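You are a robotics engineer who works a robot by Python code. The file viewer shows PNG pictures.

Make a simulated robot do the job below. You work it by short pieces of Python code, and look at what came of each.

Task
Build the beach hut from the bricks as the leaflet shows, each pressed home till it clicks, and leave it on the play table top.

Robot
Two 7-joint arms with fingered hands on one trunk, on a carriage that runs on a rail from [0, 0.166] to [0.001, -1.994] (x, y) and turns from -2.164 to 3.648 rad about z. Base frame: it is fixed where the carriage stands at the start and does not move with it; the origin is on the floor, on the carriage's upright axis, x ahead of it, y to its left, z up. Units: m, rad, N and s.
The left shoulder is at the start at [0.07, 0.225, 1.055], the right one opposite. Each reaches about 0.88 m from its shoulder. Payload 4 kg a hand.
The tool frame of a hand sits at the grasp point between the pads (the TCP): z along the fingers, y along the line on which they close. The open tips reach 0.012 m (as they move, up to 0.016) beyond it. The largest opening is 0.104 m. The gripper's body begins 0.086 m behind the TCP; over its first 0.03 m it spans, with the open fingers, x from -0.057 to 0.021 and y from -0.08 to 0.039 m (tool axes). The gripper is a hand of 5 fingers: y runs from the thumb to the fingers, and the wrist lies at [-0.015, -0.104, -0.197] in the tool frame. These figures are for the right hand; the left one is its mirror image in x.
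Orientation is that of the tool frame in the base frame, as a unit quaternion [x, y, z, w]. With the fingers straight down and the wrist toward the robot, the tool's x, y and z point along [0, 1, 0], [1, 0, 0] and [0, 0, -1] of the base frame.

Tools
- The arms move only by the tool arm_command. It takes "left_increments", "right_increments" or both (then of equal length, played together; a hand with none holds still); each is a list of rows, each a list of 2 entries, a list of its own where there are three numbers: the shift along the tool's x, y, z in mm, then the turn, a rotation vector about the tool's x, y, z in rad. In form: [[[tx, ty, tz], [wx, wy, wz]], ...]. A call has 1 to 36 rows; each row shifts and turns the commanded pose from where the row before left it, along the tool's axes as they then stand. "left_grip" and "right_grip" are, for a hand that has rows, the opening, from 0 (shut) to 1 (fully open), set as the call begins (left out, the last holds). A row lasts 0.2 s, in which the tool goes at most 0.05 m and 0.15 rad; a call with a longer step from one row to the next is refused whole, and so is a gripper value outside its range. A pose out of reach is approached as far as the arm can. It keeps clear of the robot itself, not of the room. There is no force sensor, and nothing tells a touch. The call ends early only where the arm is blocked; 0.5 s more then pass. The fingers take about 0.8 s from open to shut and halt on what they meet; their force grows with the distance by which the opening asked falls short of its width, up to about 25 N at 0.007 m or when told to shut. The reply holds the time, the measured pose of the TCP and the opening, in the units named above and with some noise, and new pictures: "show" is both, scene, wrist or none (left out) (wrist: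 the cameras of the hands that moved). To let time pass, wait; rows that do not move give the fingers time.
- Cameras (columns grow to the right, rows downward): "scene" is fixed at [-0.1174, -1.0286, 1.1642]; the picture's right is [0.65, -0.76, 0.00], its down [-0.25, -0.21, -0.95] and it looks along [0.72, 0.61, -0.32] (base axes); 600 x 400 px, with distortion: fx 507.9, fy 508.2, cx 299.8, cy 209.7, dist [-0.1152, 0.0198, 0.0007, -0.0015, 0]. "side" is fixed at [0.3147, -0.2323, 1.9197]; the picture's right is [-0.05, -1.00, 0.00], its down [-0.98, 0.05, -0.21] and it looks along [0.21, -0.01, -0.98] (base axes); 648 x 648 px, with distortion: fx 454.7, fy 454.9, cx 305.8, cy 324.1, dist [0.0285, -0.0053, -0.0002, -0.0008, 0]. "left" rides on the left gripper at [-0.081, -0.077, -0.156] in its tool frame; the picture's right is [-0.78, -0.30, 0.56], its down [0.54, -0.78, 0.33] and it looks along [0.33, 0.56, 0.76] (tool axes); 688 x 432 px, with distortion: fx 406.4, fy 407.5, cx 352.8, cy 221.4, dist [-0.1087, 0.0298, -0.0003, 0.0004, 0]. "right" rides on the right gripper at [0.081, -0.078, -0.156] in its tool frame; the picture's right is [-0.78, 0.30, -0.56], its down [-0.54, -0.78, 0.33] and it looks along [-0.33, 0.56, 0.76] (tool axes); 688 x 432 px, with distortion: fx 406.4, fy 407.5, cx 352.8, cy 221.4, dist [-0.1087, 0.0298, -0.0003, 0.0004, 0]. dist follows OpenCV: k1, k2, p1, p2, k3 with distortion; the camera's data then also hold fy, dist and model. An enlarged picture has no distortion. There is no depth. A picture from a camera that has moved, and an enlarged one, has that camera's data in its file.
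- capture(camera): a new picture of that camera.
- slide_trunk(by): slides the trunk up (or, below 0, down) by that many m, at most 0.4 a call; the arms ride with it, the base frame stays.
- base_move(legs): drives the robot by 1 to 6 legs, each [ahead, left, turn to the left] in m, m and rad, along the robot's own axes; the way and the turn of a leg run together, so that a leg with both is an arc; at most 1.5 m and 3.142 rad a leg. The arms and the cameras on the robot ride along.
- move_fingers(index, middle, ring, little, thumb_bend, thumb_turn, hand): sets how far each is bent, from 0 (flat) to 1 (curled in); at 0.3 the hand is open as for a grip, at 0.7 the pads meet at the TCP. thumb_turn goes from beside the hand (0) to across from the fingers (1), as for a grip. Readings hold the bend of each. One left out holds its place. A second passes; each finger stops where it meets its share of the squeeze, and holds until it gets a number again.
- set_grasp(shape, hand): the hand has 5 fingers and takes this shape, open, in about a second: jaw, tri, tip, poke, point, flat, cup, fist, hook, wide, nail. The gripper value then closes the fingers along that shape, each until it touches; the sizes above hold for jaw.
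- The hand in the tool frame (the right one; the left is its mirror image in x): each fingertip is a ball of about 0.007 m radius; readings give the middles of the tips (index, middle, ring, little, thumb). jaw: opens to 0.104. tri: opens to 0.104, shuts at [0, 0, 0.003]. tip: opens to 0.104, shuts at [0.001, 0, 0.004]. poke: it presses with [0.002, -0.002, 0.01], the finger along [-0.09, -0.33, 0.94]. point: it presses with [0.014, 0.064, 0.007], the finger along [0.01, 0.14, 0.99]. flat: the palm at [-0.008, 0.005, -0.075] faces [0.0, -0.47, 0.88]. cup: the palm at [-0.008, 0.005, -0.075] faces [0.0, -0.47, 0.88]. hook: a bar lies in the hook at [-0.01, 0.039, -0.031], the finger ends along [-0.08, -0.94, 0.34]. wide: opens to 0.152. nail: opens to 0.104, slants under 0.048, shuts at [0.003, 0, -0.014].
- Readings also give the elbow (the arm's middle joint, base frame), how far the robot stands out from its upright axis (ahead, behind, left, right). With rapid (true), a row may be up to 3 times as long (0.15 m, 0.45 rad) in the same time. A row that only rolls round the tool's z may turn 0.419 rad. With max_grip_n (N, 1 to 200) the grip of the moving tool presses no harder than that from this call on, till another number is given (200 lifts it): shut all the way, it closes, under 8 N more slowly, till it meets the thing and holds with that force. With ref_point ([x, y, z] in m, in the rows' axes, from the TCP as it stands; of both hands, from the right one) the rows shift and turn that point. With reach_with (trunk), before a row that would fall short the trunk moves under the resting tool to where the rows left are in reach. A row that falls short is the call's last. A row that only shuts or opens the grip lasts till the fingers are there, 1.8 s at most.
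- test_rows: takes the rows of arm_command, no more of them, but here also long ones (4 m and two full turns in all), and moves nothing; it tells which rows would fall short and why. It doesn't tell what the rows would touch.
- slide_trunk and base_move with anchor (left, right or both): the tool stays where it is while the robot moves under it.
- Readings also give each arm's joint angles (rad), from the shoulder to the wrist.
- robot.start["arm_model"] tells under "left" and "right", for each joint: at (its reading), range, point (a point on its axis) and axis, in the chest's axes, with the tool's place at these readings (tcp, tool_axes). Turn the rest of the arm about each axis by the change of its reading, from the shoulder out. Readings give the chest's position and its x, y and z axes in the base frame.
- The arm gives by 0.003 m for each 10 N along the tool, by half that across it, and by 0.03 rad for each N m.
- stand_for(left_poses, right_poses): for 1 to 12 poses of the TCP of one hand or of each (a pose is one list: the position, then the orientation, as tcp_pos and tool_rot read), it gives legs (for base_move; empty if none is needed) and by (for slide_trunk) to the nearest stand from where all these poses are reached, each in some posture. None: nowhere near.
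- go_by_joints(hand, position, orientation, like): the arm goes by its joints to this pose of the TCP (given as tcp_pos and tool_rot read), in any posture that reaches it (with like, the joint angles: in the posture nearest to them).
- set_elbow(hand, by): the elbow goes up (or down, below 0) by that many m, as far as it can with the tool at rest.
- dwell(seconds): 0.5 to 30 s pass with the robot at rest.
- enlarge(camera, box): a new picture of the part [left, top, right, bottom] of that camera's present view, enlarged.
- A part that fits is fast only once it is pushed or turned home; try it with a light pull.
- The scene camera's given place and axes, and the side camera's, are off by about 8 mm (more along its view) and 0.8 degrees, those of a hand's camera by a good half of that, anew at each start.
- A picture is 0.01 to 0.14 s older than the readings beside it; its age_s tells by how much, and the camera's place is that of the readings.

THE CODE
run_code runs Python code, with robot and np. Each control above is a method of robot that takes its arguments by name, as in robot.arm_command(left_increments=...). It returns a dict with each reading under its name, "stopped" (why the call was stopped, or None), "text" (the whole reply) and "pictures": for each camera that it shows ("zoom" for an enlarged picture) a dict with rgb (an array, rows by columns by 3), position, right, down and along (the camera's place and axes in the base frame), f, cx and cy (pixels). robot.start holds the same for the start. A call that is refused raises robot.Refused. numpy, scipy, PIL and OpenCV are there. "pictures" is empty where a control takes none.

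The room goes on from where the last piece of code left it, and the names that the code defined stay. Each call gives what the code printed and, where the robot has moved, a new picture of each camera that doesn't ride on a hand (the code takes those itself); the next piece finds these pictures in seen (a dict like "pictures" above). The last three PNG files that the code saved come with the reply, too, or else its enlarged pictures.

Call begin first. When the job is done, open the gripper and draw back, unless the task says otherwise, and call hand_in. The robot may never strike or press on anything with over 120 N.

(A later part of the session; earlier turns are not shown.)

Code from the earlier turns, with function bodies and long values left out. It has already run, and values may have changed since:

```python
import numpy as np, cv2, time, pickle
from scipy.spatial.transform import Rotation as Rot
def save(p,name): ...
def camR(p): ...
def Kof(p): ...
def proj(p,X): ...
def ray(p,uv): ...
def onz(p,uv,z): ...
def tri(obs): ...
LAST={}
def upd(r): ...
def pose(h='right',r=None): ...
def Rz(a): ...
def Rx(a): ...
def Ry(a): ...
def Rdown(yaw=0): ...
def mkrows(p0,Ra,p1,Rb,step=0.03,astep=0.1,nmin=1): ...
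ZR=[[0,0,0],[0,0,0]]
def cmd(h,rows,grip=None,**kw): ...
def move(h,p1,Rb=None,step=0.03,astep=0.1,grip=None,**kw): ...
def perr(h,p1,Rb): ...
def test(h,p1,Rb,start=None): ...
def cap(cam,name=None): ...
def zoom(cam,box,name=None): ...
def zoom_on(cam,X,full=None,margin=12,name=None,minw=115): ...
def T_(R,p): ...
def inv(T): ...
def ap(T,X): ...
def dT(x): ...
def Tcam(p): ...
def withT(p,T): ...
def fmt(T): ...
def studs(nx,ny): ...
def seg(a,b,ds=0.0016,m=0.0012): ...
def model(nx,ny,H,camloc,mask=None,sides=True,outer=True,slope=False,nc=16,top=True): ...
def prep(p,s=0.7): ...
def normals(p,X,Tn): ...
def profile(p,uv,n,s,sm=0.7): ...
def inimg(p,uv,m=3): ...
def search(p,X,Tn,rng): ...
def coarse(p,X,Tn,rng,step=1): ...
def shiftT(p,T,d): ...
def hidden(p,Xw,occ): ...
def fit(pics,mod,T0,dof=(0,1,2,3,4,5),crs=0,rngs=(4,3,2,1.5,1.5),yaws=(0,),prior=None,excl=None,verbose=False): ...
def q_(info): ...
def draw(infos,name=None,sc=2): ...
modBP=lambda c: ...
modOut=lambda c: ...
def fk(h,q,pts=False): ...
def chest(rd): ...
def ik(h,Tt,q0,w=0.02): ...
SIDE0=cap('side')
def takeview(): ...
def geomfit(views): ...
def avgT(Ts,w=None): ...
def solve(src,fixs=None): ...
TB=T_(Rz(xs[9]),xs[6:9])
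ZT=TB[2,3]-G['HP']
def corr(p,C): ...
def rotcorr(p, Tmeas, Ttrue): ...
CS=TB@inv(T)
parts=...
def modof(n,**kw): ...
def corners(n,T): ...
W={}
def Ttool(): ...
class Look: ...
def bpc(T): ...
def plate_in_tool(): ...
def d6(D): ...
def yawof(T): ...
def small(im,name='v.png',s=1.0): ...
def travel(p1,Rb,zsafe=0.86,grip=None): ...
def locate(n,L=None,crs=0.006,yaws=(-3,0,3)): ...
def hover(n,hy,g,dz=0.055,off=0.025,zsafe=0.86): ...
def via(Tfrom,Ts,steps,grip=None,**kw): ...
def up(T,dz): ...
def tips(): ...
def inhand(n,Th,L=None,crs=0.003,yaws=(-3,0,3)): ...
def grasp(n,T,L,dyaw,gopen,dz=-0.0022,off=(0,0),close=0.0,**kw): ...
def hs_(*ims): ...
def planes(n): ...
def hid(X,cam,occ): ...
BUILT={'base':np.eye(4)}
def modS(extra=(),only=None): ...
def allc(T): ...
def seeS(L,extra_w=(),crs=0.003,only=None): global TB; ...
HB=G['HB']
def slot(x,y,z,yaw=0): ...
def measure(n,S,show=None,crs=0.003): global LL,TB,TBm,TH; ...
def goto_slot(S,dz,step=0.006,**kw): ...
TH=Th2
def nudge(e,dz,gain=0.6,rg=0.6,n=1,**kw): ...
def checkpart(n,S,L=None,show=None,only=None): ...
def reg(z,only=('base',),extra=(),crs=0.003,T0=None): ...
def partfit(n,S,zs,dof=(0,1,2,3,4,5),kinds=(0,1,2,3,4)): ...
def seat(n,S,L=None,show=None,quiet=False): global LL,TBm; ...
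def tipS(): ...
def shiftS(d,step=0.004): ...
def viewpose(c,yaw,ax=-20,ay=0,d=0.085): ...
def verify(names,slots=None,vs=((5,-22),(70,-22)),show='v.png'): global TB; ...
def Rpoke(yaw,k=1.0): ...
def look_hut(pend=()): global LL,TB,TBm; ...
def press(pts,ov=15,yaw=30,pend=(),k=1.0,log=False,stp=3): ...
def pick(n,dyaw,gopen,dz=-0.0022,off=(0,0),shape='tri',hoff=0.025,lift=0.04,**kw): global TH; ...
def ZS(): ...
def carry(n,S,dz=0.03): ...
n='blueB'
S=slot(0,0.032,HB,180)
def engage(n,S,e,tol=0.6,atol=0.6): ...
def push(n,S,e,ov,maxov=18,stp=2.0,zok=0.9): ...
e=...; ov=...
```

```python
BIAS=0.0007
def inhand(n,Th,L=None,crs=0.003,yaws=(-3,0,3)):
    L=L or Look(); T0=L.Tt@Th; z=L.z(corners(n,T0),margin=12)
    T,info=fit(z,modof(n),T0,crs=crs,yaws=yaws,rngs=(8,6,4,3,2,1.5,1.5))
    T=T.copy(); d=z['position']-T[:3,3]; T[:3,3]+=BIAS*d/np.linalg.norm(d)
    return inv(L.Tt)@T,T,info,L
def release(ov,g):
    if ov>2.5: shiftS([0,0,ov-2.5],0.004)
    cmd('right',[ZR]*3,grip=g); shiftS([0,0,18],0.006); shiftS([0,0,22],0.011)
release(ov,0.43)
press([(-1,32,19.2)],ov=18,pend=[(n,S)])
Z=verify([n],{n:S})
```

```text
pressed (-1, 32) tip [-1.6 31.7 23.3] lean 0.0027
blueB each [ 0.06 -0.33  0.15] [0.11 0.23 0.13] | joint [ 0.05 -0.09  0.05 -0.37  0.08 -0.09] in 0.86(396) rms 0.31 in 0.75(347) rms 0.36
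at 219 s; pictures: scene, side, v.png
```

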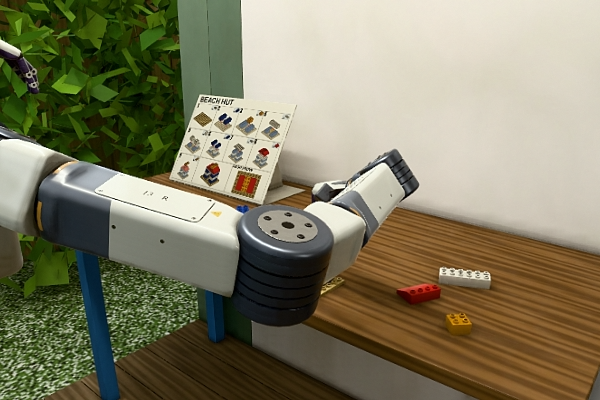

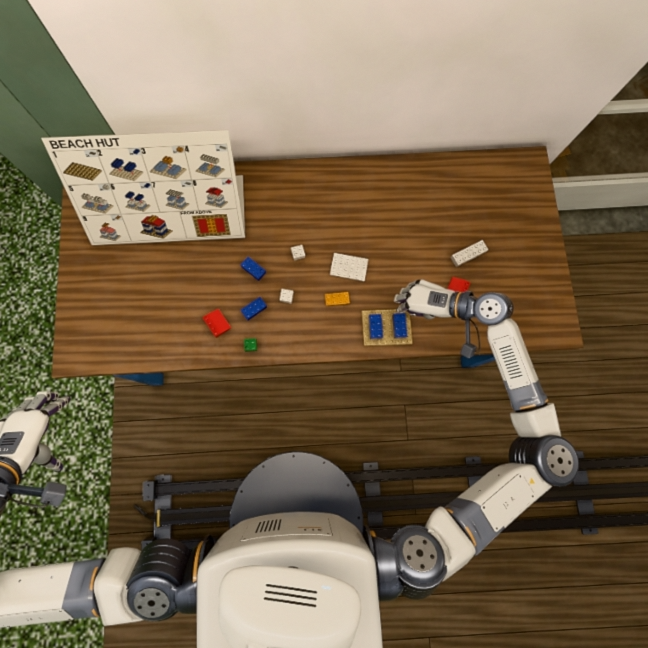

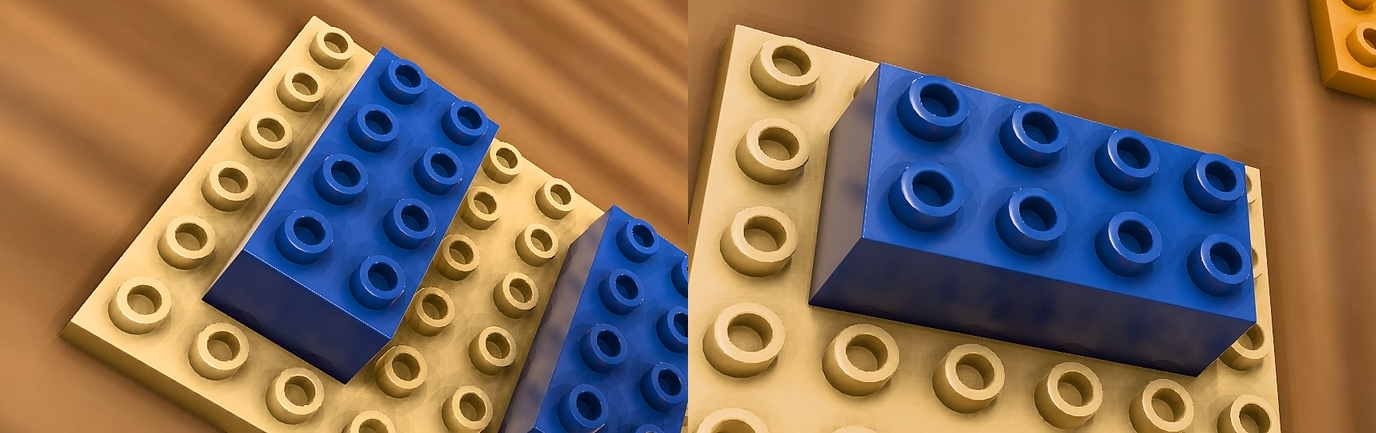

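```python
BUILT[n]=S
n='org22'; W[n]=T_(Rz(-45),W[n][:3,3])
travel([0.58,-0.60,0.86],Rdown(0))
zz=corr(zoom('side',[446,256,554,364]),CS)
T,info=fit(zz,modof(n),T_(Rz(-45),onz(corr(SIDE0,CS),parts[n][4],ZT+HB)[0]),dof=(0,1,5),crs=0.006,yaws=range(-12,13,3),rngs=(3,2,1.5)); print(fmt(T),q_(info))
if info[0]['good'].mean()>0.7: W[n]=T
upd(robot.set_grasp(shape='tri',hand='right'))
hover(n,yawof(W[n]),0.6,zsafe=0.82)
T,info,L=locate(n,crs=0.008,yaws=range(-9,10,3)); W[n]=T
small(hs_(draw(info,sc=1),L.full['rgb']))
```

```text
xyz 586.20 -780.03 739.98 mm yaw -46.09 ry 0.00 rx 0.00 in 0.49(135) rms 0.28
org22 xyz 586.93 -781.51 739.49 mm yaw -46.25 ry -0.05 rx -0.12 in 0.96(264) rms 0.28
at 225 s; pictures: scene, side, v.png
```

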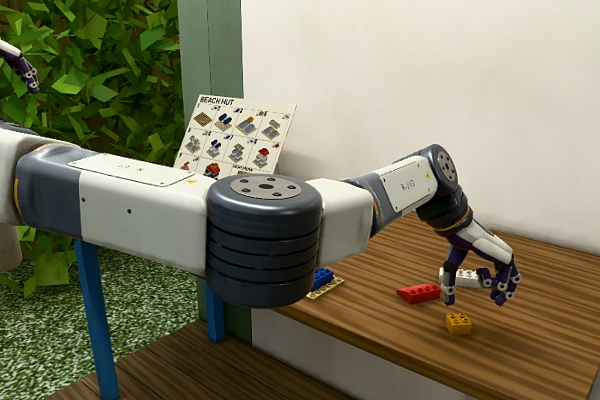

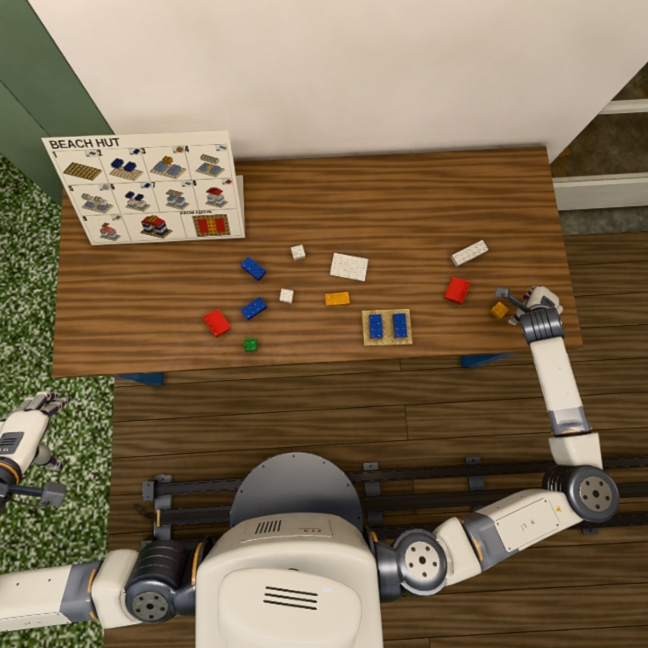

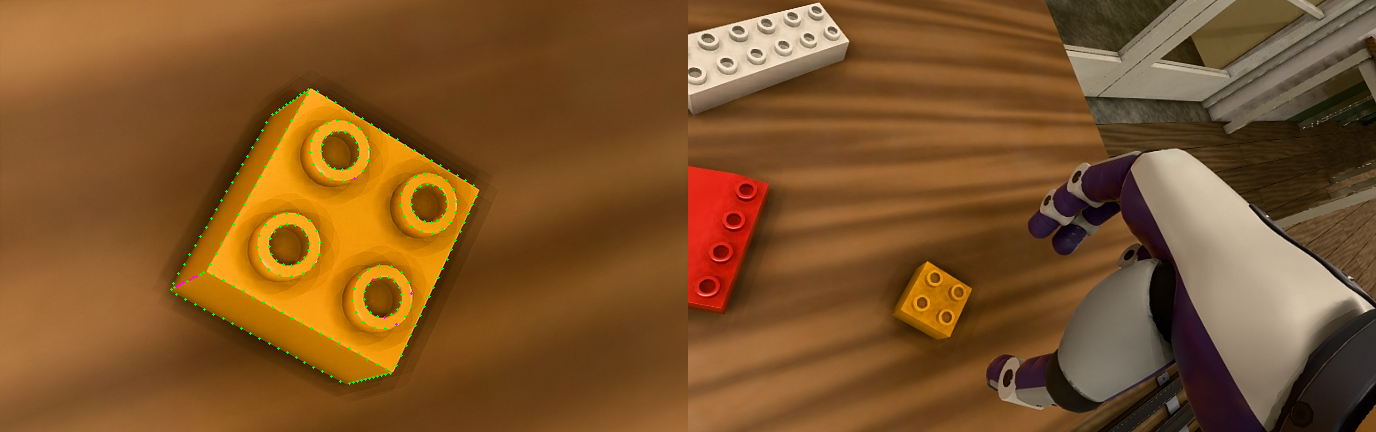

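```python
S=slot(0.016,0,HB,0)
pick(n,0,0.5)
e=carry(n,S,dz=0.04)
goto_slot(S,0.027); e=measure(n,S,'v.png')
```

```text
org22 xyz 587.01 -781.07 738.59 mm yaw -46.20 ry -0.11 rx -0.18 in 0.95(261) rms 0.26
before closing [-0.58  0.05  1.14  0.26 -0.09  0.3 ] in 0.92(252) rms 0.28
lifted xyz 585.67 -780.26 780.54 mm yaw -47.87 ry -0.02 rx -1.15 [ 0.08 -1.05 -0.19  0.24 -0.87  1.65] in 0.79(217) rms 0.33 0.023 [[7.7, 18.9, 4.0], [-8.1, 17.7, 4.5], [0.7, -21.8, 3.2]]
hand yaw 0.4
off [ 1.34  0.63 40.25  0.26  0.07  1.03] | hand [ 0.4 -0.9 -3.5] | plate [ 559.4 -476.2  726.9] -1.0 | in 0.84(230) rms 0.35 in 0.78(1553) rms 0.30
off [-0.21 -0.79 27.34  0.29  0.09 -0.04] | hand [ 0.5 -0.9 -3.5] | plate [ 559.5 -477.1  726.7] -1.07 | in 0.81(223) rms 0.31 in 0.72(1406) rms 0.30
at 236 s; pictures: scene, side, v.png
```

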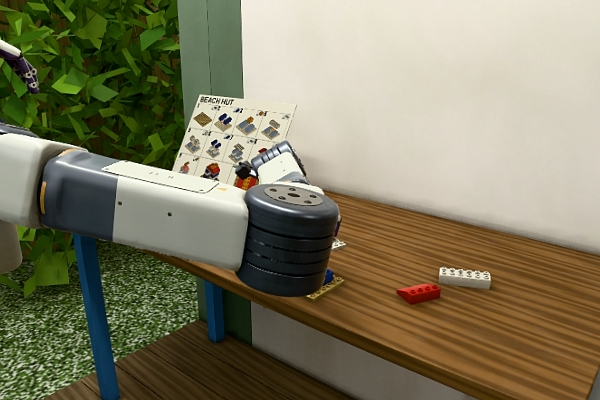

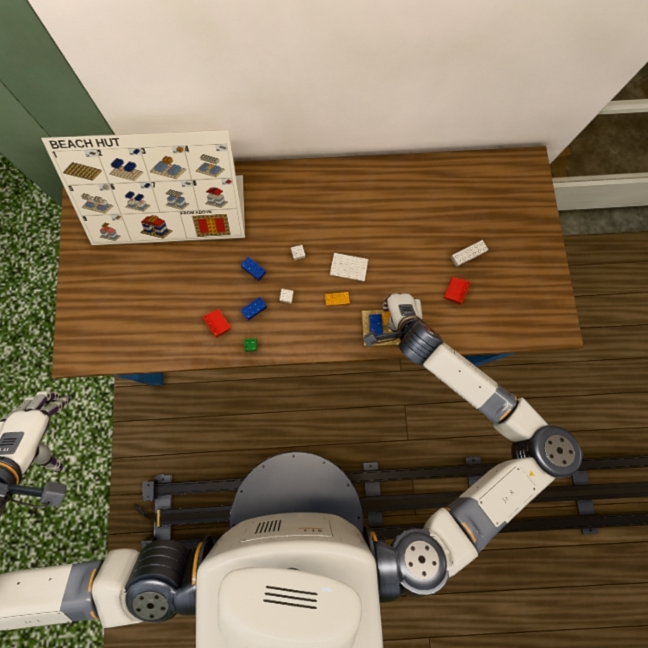

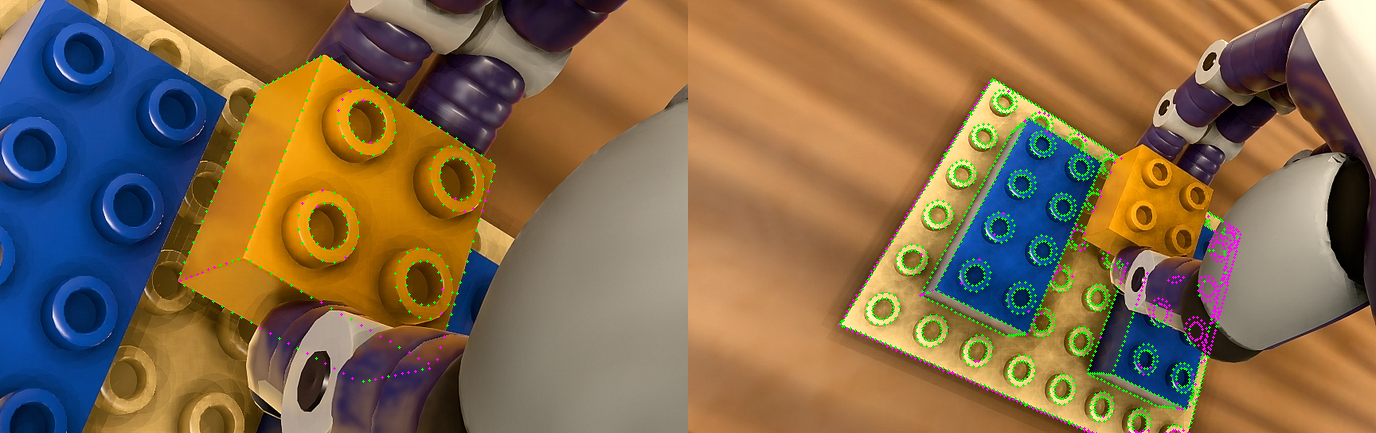

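```python
def align(n,S,e,z,tx=0.6,ty=0.6,atol=0.5,tgt=(0,0),it=10):
    for k in range(it):
        d=e.copy(); d[:2]-=tgt
        if abs(d[0])<tx and abs(d[1])<ty and np.abs(e[3:]).max()<atol and abs(e[2]-z)<1.0: return e
        nudge(d,float(np.clip(z-e[2],-4,2)),gain=0.6,rg=0.7); e=measure(n,S,'v.png')
    print('not aligned'); return e
e=align(n,S,e,20.8,tx=0.8,ty=0.25,atol=0.4)
for k in range(3):
    z0=e[2]; nudge(e,-1.5,gain=0.4,rg=0); e=measure(n,S,'v.png')
    if z0-e[2]<0.4 and e[2]<19.8: print('stall'); break
```

```text
off [-0.05 -0.85 23.45 -0.08 -0.19 -0.04] | hand [ 0.5 -0.9 -3.5] | plate [ 559.2 -477.3  727.3] -1.01 | in 0.83(227) rms 0.32 in 0.72(1380) rms 0.30
off [-0.08  0.61 20.4  -0.16 -0.12 -0.01] | hand [ 0.5 -1.  -3.6] | plate [ 559.6 -476.9  726.3] -1.0 | in 0.79(217) rms 0.33 in 0.71(1365) rms 0.29
off [-0.45  1.01 21.06  0.49 -0.05 -0.  ] | hand [ 0.9 -1.3 -4.3] | plate [ 559.7 -476.9  726.4] -0.99 | in 0.80(219) rms 0.34 in 0.72(1374) rms 0.30
off [ 0.54 -0.31 20.35 -0.31  0.05 -0.03] | hand [ 0.4 -0.9 -3.5] | plate [ 559.3 -476.9  726.7] -0.99 | in 0.81(224) rms 0.31 in 0.72(1383) rms 0.30
off [ 0.53 -0.2  20.33 -0.45  0.22 -0.03] | hand [ 0.5 -0.9 -3.6] | plate [ 559.2 -477.   726.6] -1.0 | in 0.83(228) rms 0.33 in 0.71(1379) rms 0.29
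off [-0.18 -0.88 21.45 -0.15 -0.21 -0.02] | hand [ 0.5 -0.9 -3.5] | plate [ 560.2 -477.   726.8] -0.99 | in 0.83(228) rms 0.32 in 0.71(1373) rms 0.30
off [ 0.03  0.21 20.66  0.24  0.09  0.02] | hand [ 0.5 -0.9 -3.5] | plate [ 559.3 -476.4  727.1] -1.16 | in 0.82(225) rms 0.32 in 0.71(1369) rms 0.30
off [-0.03  0.35 19.23  0.41  0.24 -0.03] | hand [ 0.6 -1.  -3.7] | plate [ 559.3 -476.7  726.4] -1.03 | in 0.83(228) rms 0.32 in 0.72(1391) rms 0.30
off [-1.09 -0.04 18.41  0.68  0.38 -0.  ] | hand [ 0.9 -1.3 -4.2] | plate [ 559.  -476.5  726.7] -1.07 | in 0.76(210) rms 0.33 in 0.71(1362) rms 0.30
off [-0.01  0.15 16.69  0.28  0.15 -0.02] | hand [ 0.5 -0.9 -3.6] | plate [ 559.8 -477.   726.7] -1.05 | in 0.74(204) rms 0.32 in 0.70(1351) rms 0.30
at 242 s; pictures: scene, side, v.png
```

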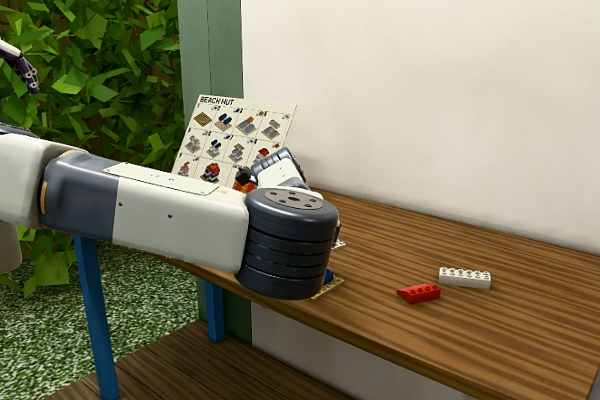

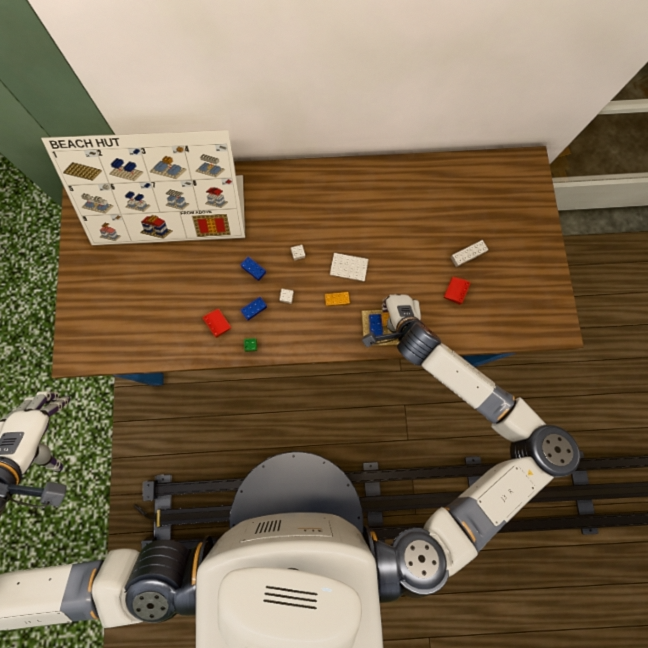

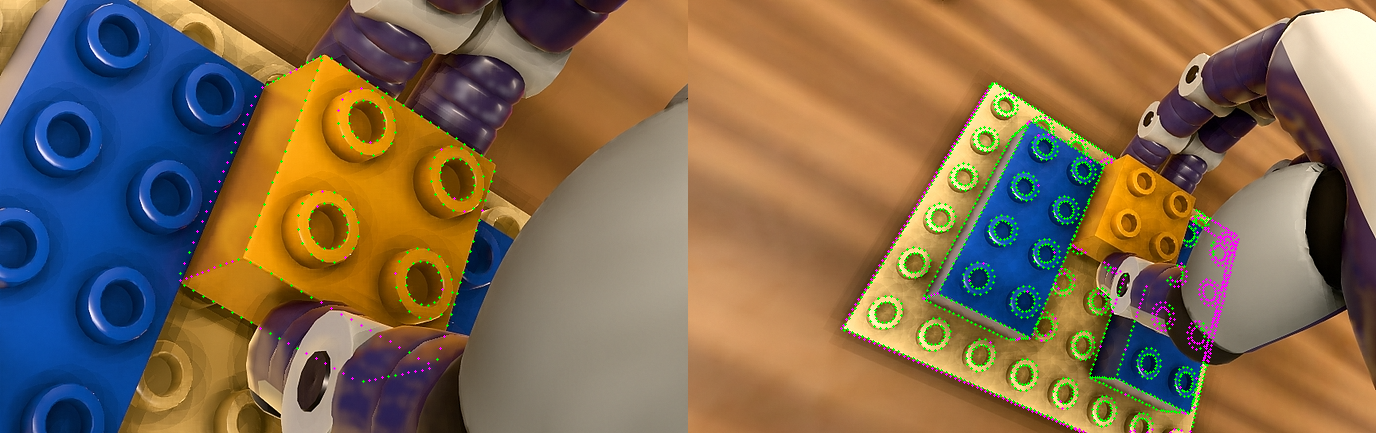

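```python
def inhand(n,Th,L=None,crs=0.003,yaws=(-3,0,3),occ=None):
    L=L or Look(); T0=L.Tt@Th; z=L.z(corners(n,T0),margin=12)
    d=z['position']-T0[:3,3]; T0=T0.copy(); T0[:3,3]-=BIAS*d/np.linalg.norm(d)
    ex=None if occ is None else (lambda p,X: hid(X,np.asarray(p['position']),occ))
    best=None
    for c,rg in ((crs,(8,6,4,3,2,1.5,1.5)),(0,(3,2,1.5,1.5,1.2))):
        T,info=fit(z,modof(n),T0,crs=c,yaws=yaws,rngs=rg,excl=ex)
        i=info[0]; sc=((i['w']>0.2)*np.exp(-0.5*(i['e']/0.5)**2)).sum()
        if best is None or sc>best[0]: best=(sc,T,info)
    _,T,info=best
    T=T.copy(); d=z['position']-T[:3,3]; T[:3,3]+=BIAS*d/np.linalg.norm(d)
    return inv(L.Tt)@T,T,info,L
def measure(n,S,show=None,crs=0.003):
    global TH,TBm,LL,TB
    L=Look(); TBm,i2=seeS(L,[(n,L.Tt@TH)],crs); LL=L
    TH,T,info,L=inhand(n,TH,L,crs=0.002,yaws=(-2,0,2),occ=[(m,TBm@B) for m,B in BUILT.items()])
    E=inv(TBm@S)@T; e=np.r_[S[:3,:3]@E[:3,3]*1000,S[:3,:3]@np.degrees(Rot.from_matrix(E[:3,:3]).as_rotvec())].round(2)
    print('off',e,'hand',(TH[:3,3]*1000).round(1),'hut',(TBm[:3,3]*1000).round(0),round(yawof(TBm),1),'in %.2f %.2f'%(info[0]['good'].mean(),i2[0]['good'].mean()))
    if i2[0]['good'].sum()>250: TB=T_(Rz(yawof(TBm)),[*TBm[:2,3],TB[2,3]])
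    if show: small(hs_(draw(info,sc=1),draw(i2,sc=1)),show)
    return e
def lower(n,S,e):
    ov=0
    for k in range(6):
        z0=e[2]; nudge(e,-1.5,gain=0.5 if z0>4.6 else 0,rg=0); e=measure(n,S,'v.png')
        if z0-e[2]<0.4 and e[2]<4.8: ov=1.5; break
    return e,ov
for k in range(4):
    z0=e[2]; nudge(e*[1,0,1,1,1,1],max(-3,6-e[2]),gain=0.5,rg=0); e=measure(n,S,'v.png')
    if z0-e[2]<0.7 and e[2]>7: print('stall'); break
else:
    e,ov=lower(n,S,e)
    if e[2]<4.0: e,ov=push(n,S,e,ov,maxov=12)
```

```text
off [ 0.05  0.01 13.3   0.33  0.14 -0.03] hand [ 0.5 -1.  -3.6] hut [ 559. -477.  727.] -1.0 in 0.79 0.70
off [ 0.16  0.   11.01  0.33  0.13  0.  ] hand [ 0.5 -1.  -3.6] hut [ 559. -477.  727.] -1.0 in 0.79 0.70
off [0.29 0.01 7.42 0.35 0.1  0.02] hand [ 0.5 -1.  -3.6] hut [ 559. -476.  726.] -1.1 in 0.79 0.70
off [ 0.35 -0.06  6.2   0.29  0.08  0.01] hand [ 0.5 -0.9 -3.5] hut [ 559. -476.  727.] -1.0 in 0.79 0.68
off [-0.07 -0.22  4.05  0.36  0.21 -0.12] hand [ 0.6 -1.  -3.7] hut [ 560. -477.  726.] -0.9 in 0.80 0.68
off [-0.14 -0.1   3.89  0.22  0.27 -0.1 ] hand [ 0.6 -1.1 -3.9] hut [ 560. -477.  726.] -0.9 in 0.80 0.69
off [-0.24  0.01  3.81  0.27  0.26 -0.06] hand [ 0.7 -1.2 -4.2] hut [ 559. -477.  727.] -0.9 in 0.79 0.68
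   ov 3.4 lean 0.0004
off [-0.14 -0.    3.54  0.17  0.19 -0.01] hand [ 0.6 -1.1 -4.2] hut [ 559. -477.  727.] -0.9 in 0.81 0.68
   ov 5.2 lean 0.0008
off [-0.14 -0.12  3.08  0.24  0.12 -0.06] hand [ 0.6 -1.1 -4.4] hut [ 559. -478.  726.] -0.9 in 0.84 0.68
   ov 6.7 lean 0.0011
off [-0.12 -0.08  2.96  0.13  0.   -0.03] hand [ 0.5 -1.1 -4.5] hut [ 559. -478.  726.] -0.9 in 0.84 0.67
   ov 8.6 lean 0.0014
off [-0.04 -0.18  0.32 -0.01  0.03 -0.01] hand [ 0.3 -1.2 -4.2] hut [ 560. -476.  727.] -0.8 in 0.84 0.65
   ov 7.9 lean 0.0013
at 247 s; pictures: scene, side, v.png
```

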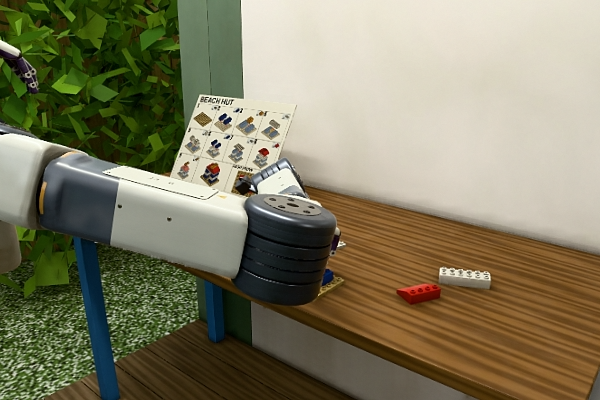

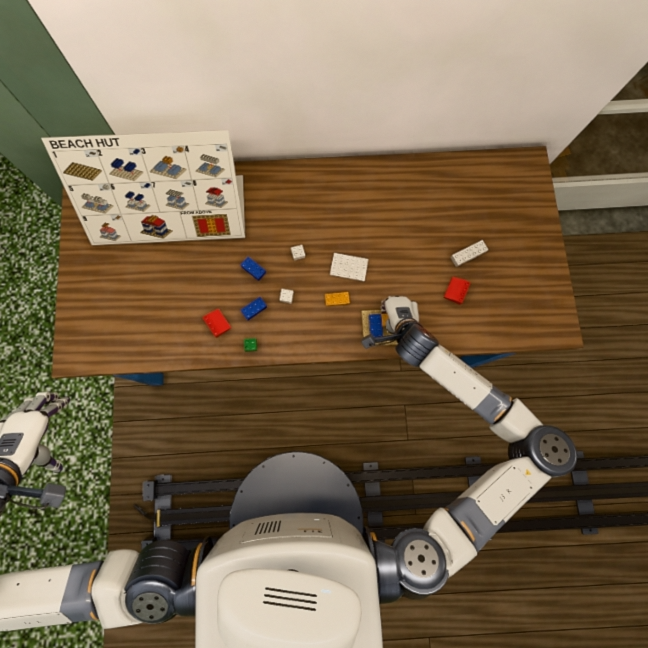

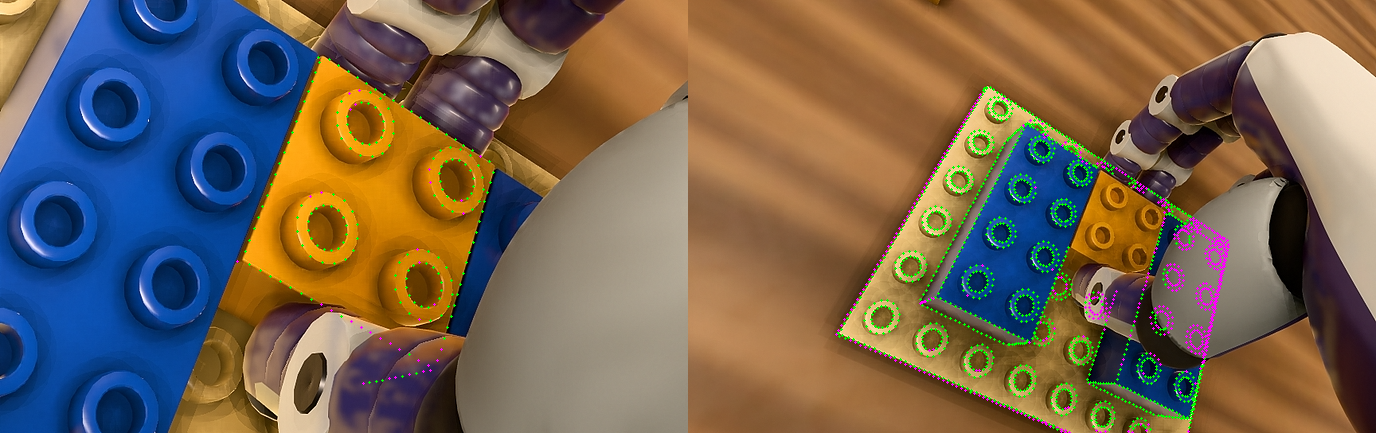

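```python
release(ov,0.43)
press([(15,0,19.2)],ov=13,pend=[(n,S)])
Z=verify([n],{n:S})
BUILT[n]=S
def bestq(Tt,cy,cz,hd=0):
    Tc=T_(Rz(hd),[0,cy,cz]); return ik('right',inv(Tc)@Tt,np.array([1.0,1.0,-1.0,1.6,1.3,-1.1,0]))
def reach(n,dyaw,stands):
    out=[]
    for st in stands:
        ms=[]
        for dz,off in((0,0),(0.06,0.025)):
            R=Rdown(yawof(W[n])+dyaw); q,er,m=bestq(T_(R,W[n][:3,3]+[0,0,dz]-R[:,0]*off),*st); ms.append(m if er<0.005 else -1)
        out.append('%s:%.2f'%(st,min(ms)))
    print(n,round(yawof(W[n])+dyaw),*out)
sts=[(-0.45,1.03),(-0.35,1.03),(-0.2,1.03),(-0.1,1.03),(0,1.03),(0.1,1.03)]
for m,dy in [('w26',-90),('wA',0),('wB',0),('blueC',-90),('blueC',0),('blueD',-90),('w46',0),('redA',-90),('redB',90),('org24',-90)]: reach(m,dy,sts)
```

```text
pressed (15, 0) tip [15.5 -0.  24.8] lean 0.0021
org22 each [ 0.19 -0.28  0.25] [0.32 0.19 0.42] | joint [ 0.14 -0.    0.08 -0.49  0.18 -0.11] in 0.84(231) rms 0.33 in 0.92(208) rms 0.29
w26 24 (-0.45, 1.03):0.83 (-0.35, 1.03):0.55 (-0.2, 1.03):-1.00 (-0.1, 1.03):-1.00 (0, 1.03):-1.00 (0.1, 1.03):-1.00
wA -13 (-0.45, 1.03):-1.00 (-0.35, 1.03):0.18 (-0.2, 1.03):0.61 (-0.1, 1.03):0.65 (0, 1.03):0.71 (0.1, 1.03):0.81
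wB 12 (-0.45, 1.03):-1.00 (-0.35, 1.03):-1.00 (-0.2, 1.03):0.50 (-0.1, 1.03):0.71 (0, 1.03):0.76 (0.1, 1.03):0.52
blueC -43 (-0.45, 1.03):-1.00 (-0.35, 1.03):-1.00 (-0.2, 1.03):-1.00 (-0.1, 1.03):0.26 (0, 1.03):0.51 (0.1, 1.03):0.56
blueC 47 (-0.45, 1.03):-1.00 (-0.35, 1.03):-1.00 (-0.2, 1.03):0.22 (-0.1, 1.03):0.55 (0, 1.03):0.70 (0.1, 1.03):0.61
blueD 33 (-0.45, 1.03):-1.00 (-0.35, 1.03):0.14 (-0.2, 1.03):0.60 (-0.1, 1.03):0.85 (0, 1.03):0.91 (0.1, 1.03):0.93
w46 -14 (-0.45, 1.03):0.21 (-0.35, 1.03):0.53 (-0.2, 1.03):0.77 (-0.1, 1.03):0.84 (0, 1.03):0.92 (0.1, 1.03):0.77
redA -29 (-0.45, 1.03):0.57 (-0.35, 1.03):0.66 (-0.2, 1.03):0.84 (-0.1, 1.03):0.94 (0, 1.03):0.59 (0.1, 1.03):-1.00
redB 32 (-0.45, 1.03):-1.00 (-0.35, 1.03):-1.00 (-0.2, 1.03):0.36 (-0.1, 1.03):0.64 (0, 1.03):0.84 (0.1, 1.03):0.77
org24 2 (-0.45, 1.03):0.40 (-0.35, 1.03):0.68 (-0.2, 1.03):0.79 (-0.1, 1.03):0.87 (0, 1.03):0.95 (0.1, 1.03):1.00
at 266 s; pictures: scene, side, v.png
```

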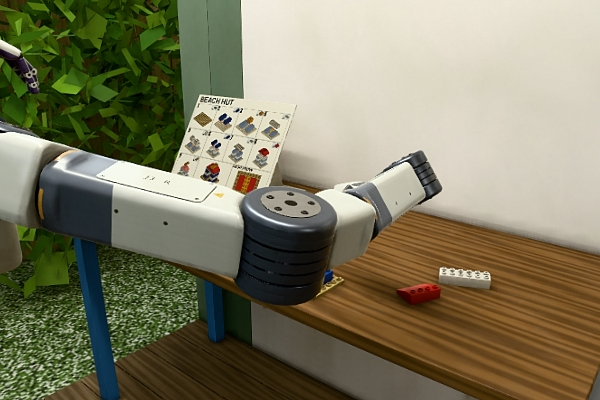

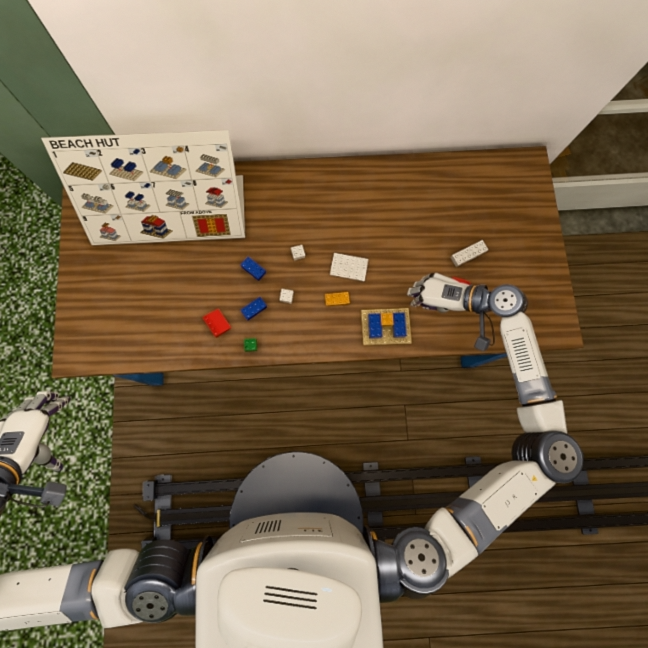

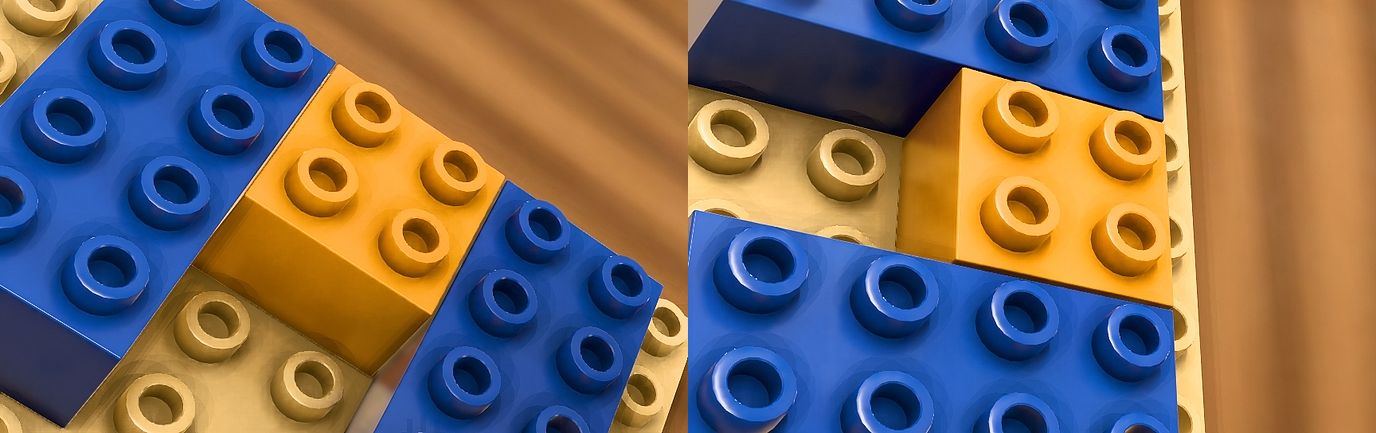

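```python
def stand(y):
    d=y-LAST['robot x, y, heading'][1]; r=upd(robot.base_move(legs=[[0,float(d),0]])); print('stand',r['robot x, y, heading'],r['right_tcp_pos'])
    if r['stopped']: raise RuntimeError('stopped')
travel([0.60,-0.50,0.86],Rdown(20))
stand(-0.40)
n='w26'; S=slot(0.016,0,2*HB,90)
pick(n,-90,0.5)
travel([0.62,-0.68,0.84],Rdown(5),zsafe=0.84)
stand(-0.2)
e=carry(n,S)
```

```text
stand [0.0015, -0.3976, 0.001] [0.6008, -0.699, 0.8588]
w26 xyz 752.74 -721.73 740.11 mm yaw 113.78 ry 0.07 rx -0.30 in 0.91(594) rms 0.26
before closing [-0.73  1.04 -0.79  0.02  0.17 -0.18] in 0.66(432) rms 0.27
lifted xyz 752.74 -721.55 778.91 mm yaw 114.02 ry 0.58 rx 0.35 [ 0.21 -0.46 -0.42  0.58 -0.38 -0.32] in 0.65(421) rms 0.27 0.0218 [[9.2, 17.5, 4.5], [-7.9, 18.3, 3.9], [0.2, -22.3, 2.4]]
stand [0.0028, -0.1994, 0.0] [0.6189, -0.4815, 0.8397]
hand yaw -1.2
off [-1.24 -1.82 29.38 -0.59 -0.21 -1.61] hand [ 0.4 -1.4 -1.8] hut [ 562. -475.  727.] -1.1 in 0.65 0.80
at 284 s; pictures: scene, side, v.png
```

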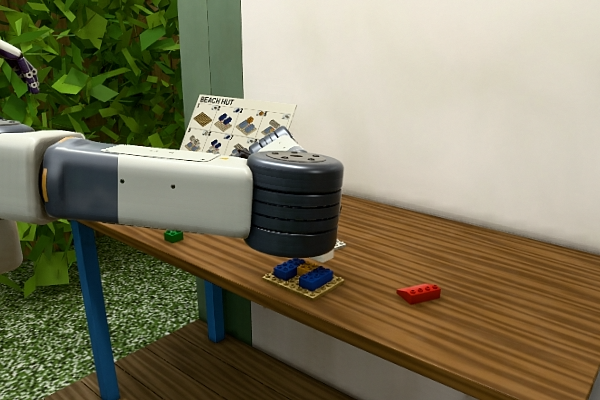

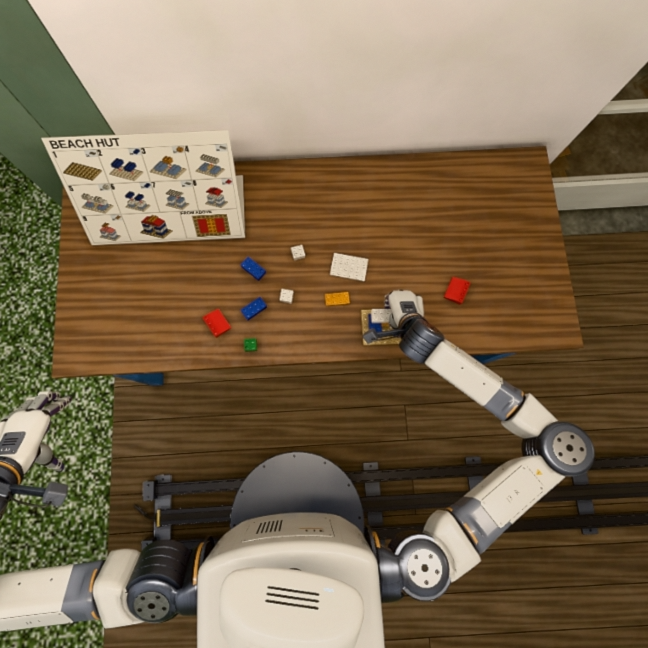

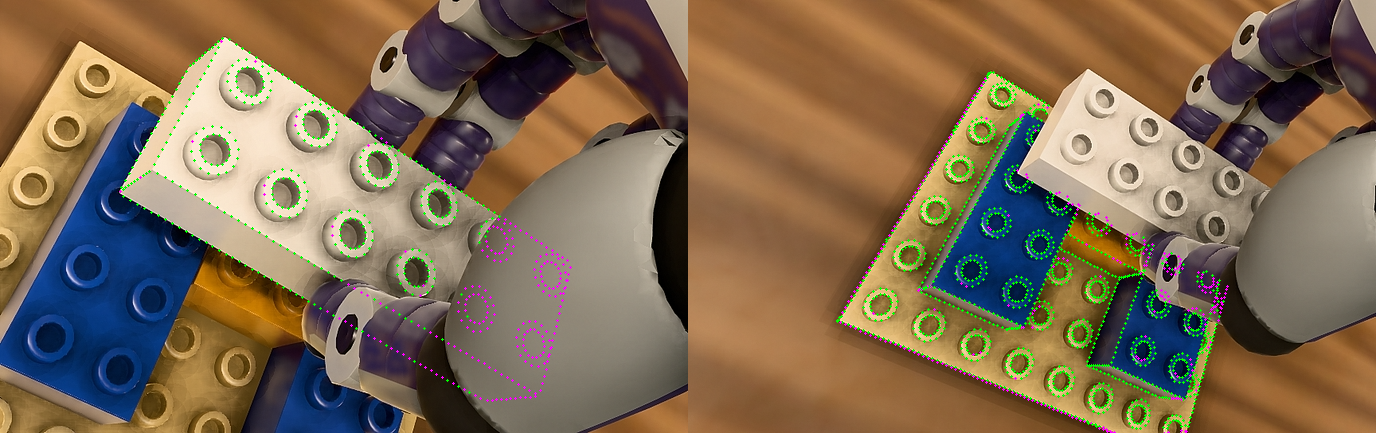

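```python
goto_slot(S,0.011); e=measure(n,S)
e=align(n,S,e,6.2,tx=0.5,ty=0.5,atol=0.45)
e,ov=lower(n,S,e)
if e[2]<4.1 and np.hypot(e[0],e[1])<0.7: e,ov=push(n,S,e,ov,maxov=22,stp=2.5)
```

```text
off [-0.63  0.44 10.48 -0.1  -0.01  1.02] hand [ 0.1 -1.4 -1.9] hut [ 561. -474.  726.] -1.1 in 0.64 0.77
off [ 0.17  0.1   6.93 -0.11 -0.04  0.28] hand [ 0.1 -1.4 -1.9] hut [ 562. -475.  727.] -1.2 in 0.65 0.75
off [0.42 0.18 5.65 0.86 0.32 2.28] hand [ 0.3 -1.2 -1.7] hut [ 561. -475.  728.] -1.1 in 0.66 0.76
off [0.13 0.26 4.55 0.09 0.13 2.44] hand [ 0.2 -1.3 -1.8] hut [ 561. -475.  726.] -1.1 in 0.66 0.76
off [0.11 0.27 4.55 0.04 0.17 2.46] hand [ 0.2 -1.3 -2. ] hut [ 561. -475.  726.] -1.1 in 0.65 0.76
at 288 s; pictures: scene, side, v.png
```

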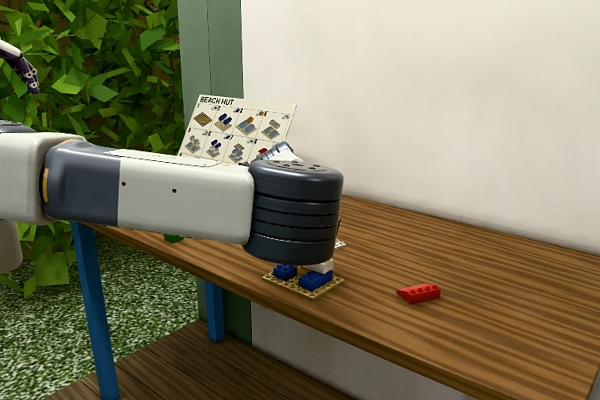

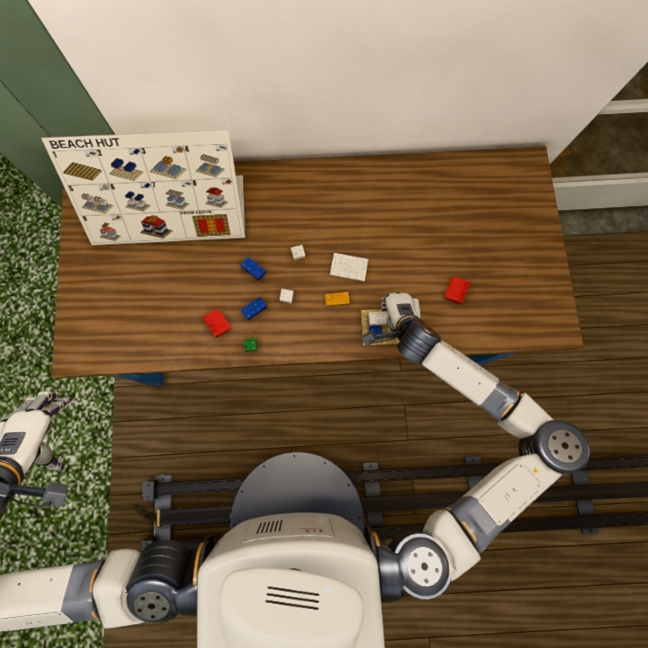

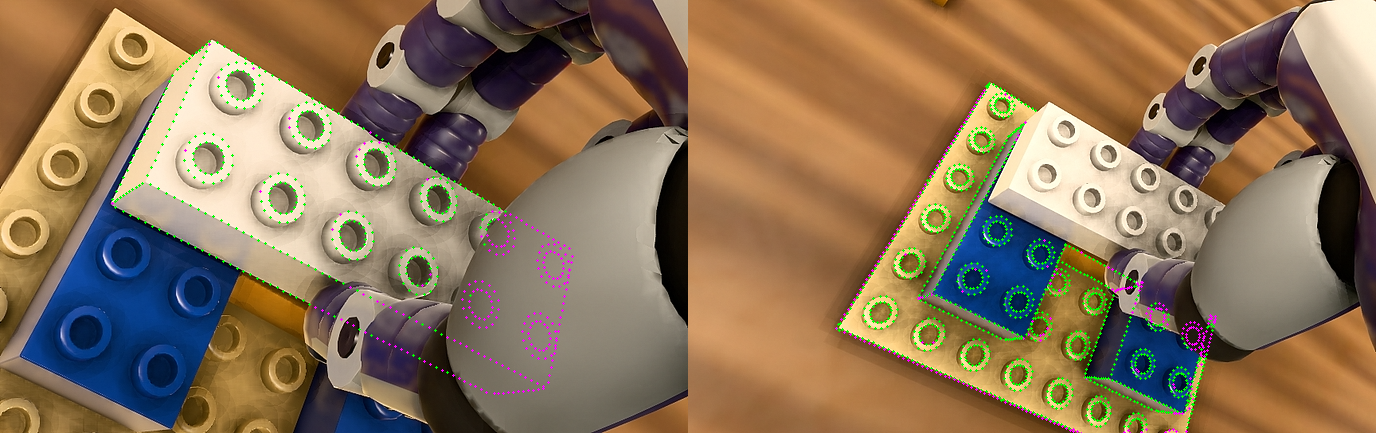

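```python
nudge(e,4.0,gain=0,rg=0); e=measure(n,S)
def yawh(): return round(np.degrees(np.arctan2(TH[1,0],TH[0,0])),2)
for k in range(5):
    upd(robot.dwell(seconds=0.5)); e=measure(n,S); print(yawh(),LAST['right_finger_gap'],tips())
e=align(n,S,e,5.8,tx=0.5,ty=0.5,atol=0.45)
e,ov=lower(n,S,e)
```

```text
off [0.17 0.76 6.6  0.77 0.59 0.83] hand [ 0.6 -1.2 -1.9] hut [ 560. -474.  727.] -1.1 in 0.66 0.74
off [0.5  0.26 6.53 0.83 0.58 0.82] hand [ 0.6 -1.2 -1.8] hut [ 560. -474.  727.] -1.1 in 0.65 0.75
0.06 0.0216 [[8.4, 18.2, 4.1], [-9.3, 19.1, 4.1], [-0.1, -22.6, 3.2]]
off [0.44 0.26 6.48 0.85 0.61 0.82] hand [ 0.6 -1.2 -1.9] hut [ 560. -474.  727.] -1.1 in 0.63 0.75
0.05 0.0216 [[8.4, 18.2, 4.1], [-9.3, 19.1, 4.1], [-0.1, -22.6, 3.2]]
off [0.45 0.28 6.48 0.83 0.6  0.81] hand [ 0.6 -1.2 -1.9] hut [ 560. -474.  727.] -1.1 in 0.64 0.75
0.06 0.0216 [[8.4, 18.2, 4.1], [-9.3, 19.1, 4.1], [-0.1, -22.6, 3.2]]
off [0.46 0.29 6.47 0.85 0.6  0.83] hand [ 0.6 -1.2 -1.9] hut [ 560. -474.  727.] -1.1 in 0.64 0.75
0.05 0.0216 [[8.4, 18.2, 4.1], [-9.3, 19.1, 4.1], [-0.1, -22.6, 3.2]]
off [0.46 0.31 6.47 0.84 0.58 0.83] hand [ 0.6 -1.2 -1.8] hut [ 560. -474.  727.] -1.1 in 0.64 0.76
0.05 0.0216 [[8.4, 18.2, 4.1], [-9.3, 19.1, 4.1], [-0.1, -22.6, 3.2]]
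off [ 0.53 -0.28  5.69  0.35  0.1   0.07] hand [ 0.6 -1.2 -1.9] hut [ 561. -474.  726.] -1.1 in 0.63 0.77
off [0.01 0.38 5.53 0.31 0.07 0.1 ] hand [ 0.6 -1.2 -1.9] hut [ 561. -475.  727.] -1.1 in 0.65 0.75
off [-0.06  0.5   4.59  0.18  0.1   0.09] hand [ 0.6 -1.2 -1.9] hut [ 561. -475.  726.] -1.0 in 0.64 0.75
off [-0.05  0.12  4.15  0.    0.05 -0.06] hand [ 0.6 -1.2 -2. ] hut [ 561. -475.  727.] -0.9 in 0.64 0.76
off [-0.07  0.17  4.05 -0.14  0.12 -0.05] hand [ 0.6 -1.2 -2.1] hut [ 562. -475.  727.] -0.9 in 0.64 0.74
at 294 s; pictures: scene, side, v.png
```

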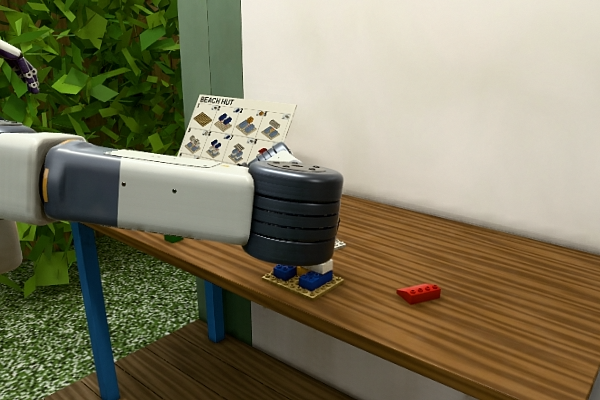

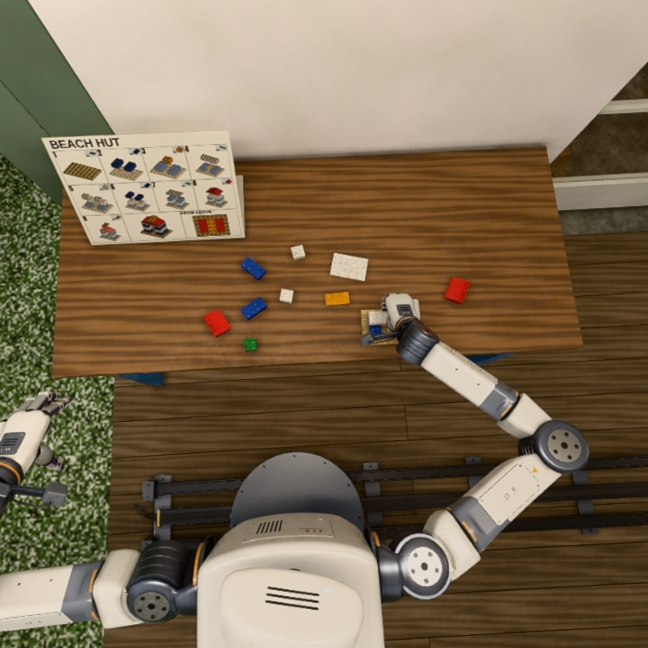

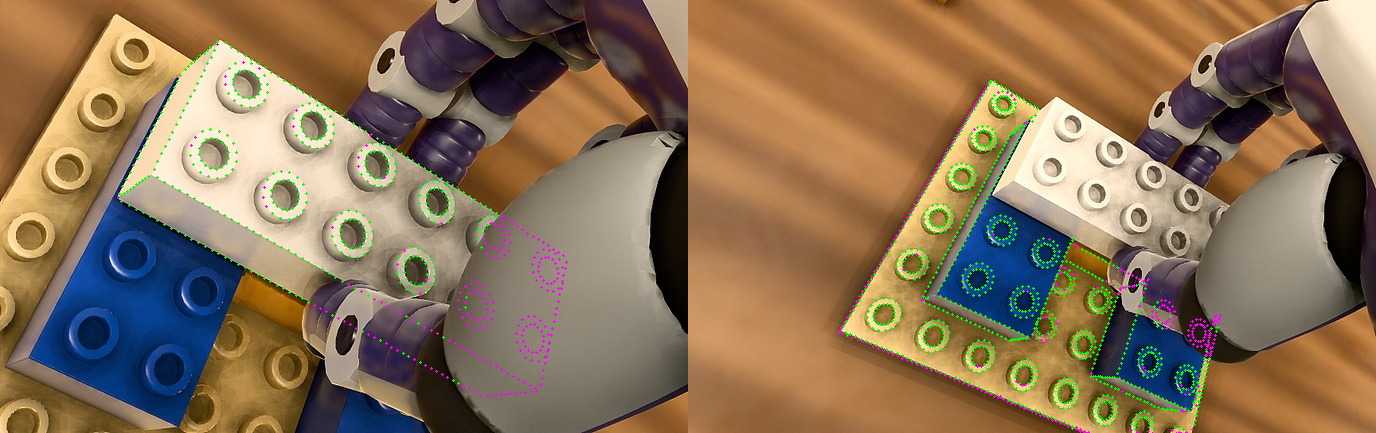

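```python
e,ov=push(n,S,e,ov,maxov=22,stp=2.5,zok=1.1)
```

```text
off [-0.07  0.12  3.73 -0.11  0.11 -0.05] hand [ 0.5 -1.3 -2.5] hut [ 561. -474.  726.] -0.9 in 0.63 0.75
   ov 3.7 lean 0.0009
off [-0.08  0.12  3.68 -0.09  0.03 -0.05] hand [ 0.6 -1.3 -2.6] hut [ 561. -474.  726.] -0.9 in 0.65 0.75
   ov 6.1 lean 0.0015
off [-0.11  0.11  3.55 -0.07 -0.05 -0.06] hand [ 0.6 -1.4 -2.9] hut [ 561. -474.  727.] -1.0 in 0.65 0.75
   ov 8.5 lean 0.0020
off [-0.17  0.11  3.51 -0.07 -0.14 -0.06] hand [ 0.5 -1.5 -3.2] hut [ 561. -474.  727.] -1.0 in 0.65 0.75
   ov 11.0 lean 0.0024
off [-0.24  0.13  3.49 -0.07 -0.24 -0.06] hand [ 0.4 -1.6 -3.4] hut [ 561. -474.  727.] -1.0 in 0.66 0.75
   ov 13.4 lean 0.0029
off [-0.29  0.12  3.37 -0.08 -0.54 -0.05] hand [ 0.3 -1.7 -3.6] hut [ 561. -474.  727.] -0.9 in 0.63 0.74
   ov 15.8 lean 0.0030
off [-0.31  0.12  3.25 -0.08 -0.7  -0.03] hand [ 0.3 -1.8 -3.9] hut [ 561. -474.  726.] -0.9 in 0.65 0.74
   ov 18.2 lean 0.0035
off [-0.29  0.11  3.   -0.08 -0.72 -0.02] hand [ 0.2 -1.9 -4.4] hut [ 561. -474.  727.] -0.9 in 0.65 0.75
   ov 20.4 lean 0.0038
off [-0.18  0.17  0.41 -0.21 -0.02 -0.04] hand [ 0.1 -2.2 -4.9] hut [ 561. -474.  727.] -1.0 in 0.62 0.75
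   ov 20.4 lean 0.0035
at 299 s; pictures: scene, side, v.png
```

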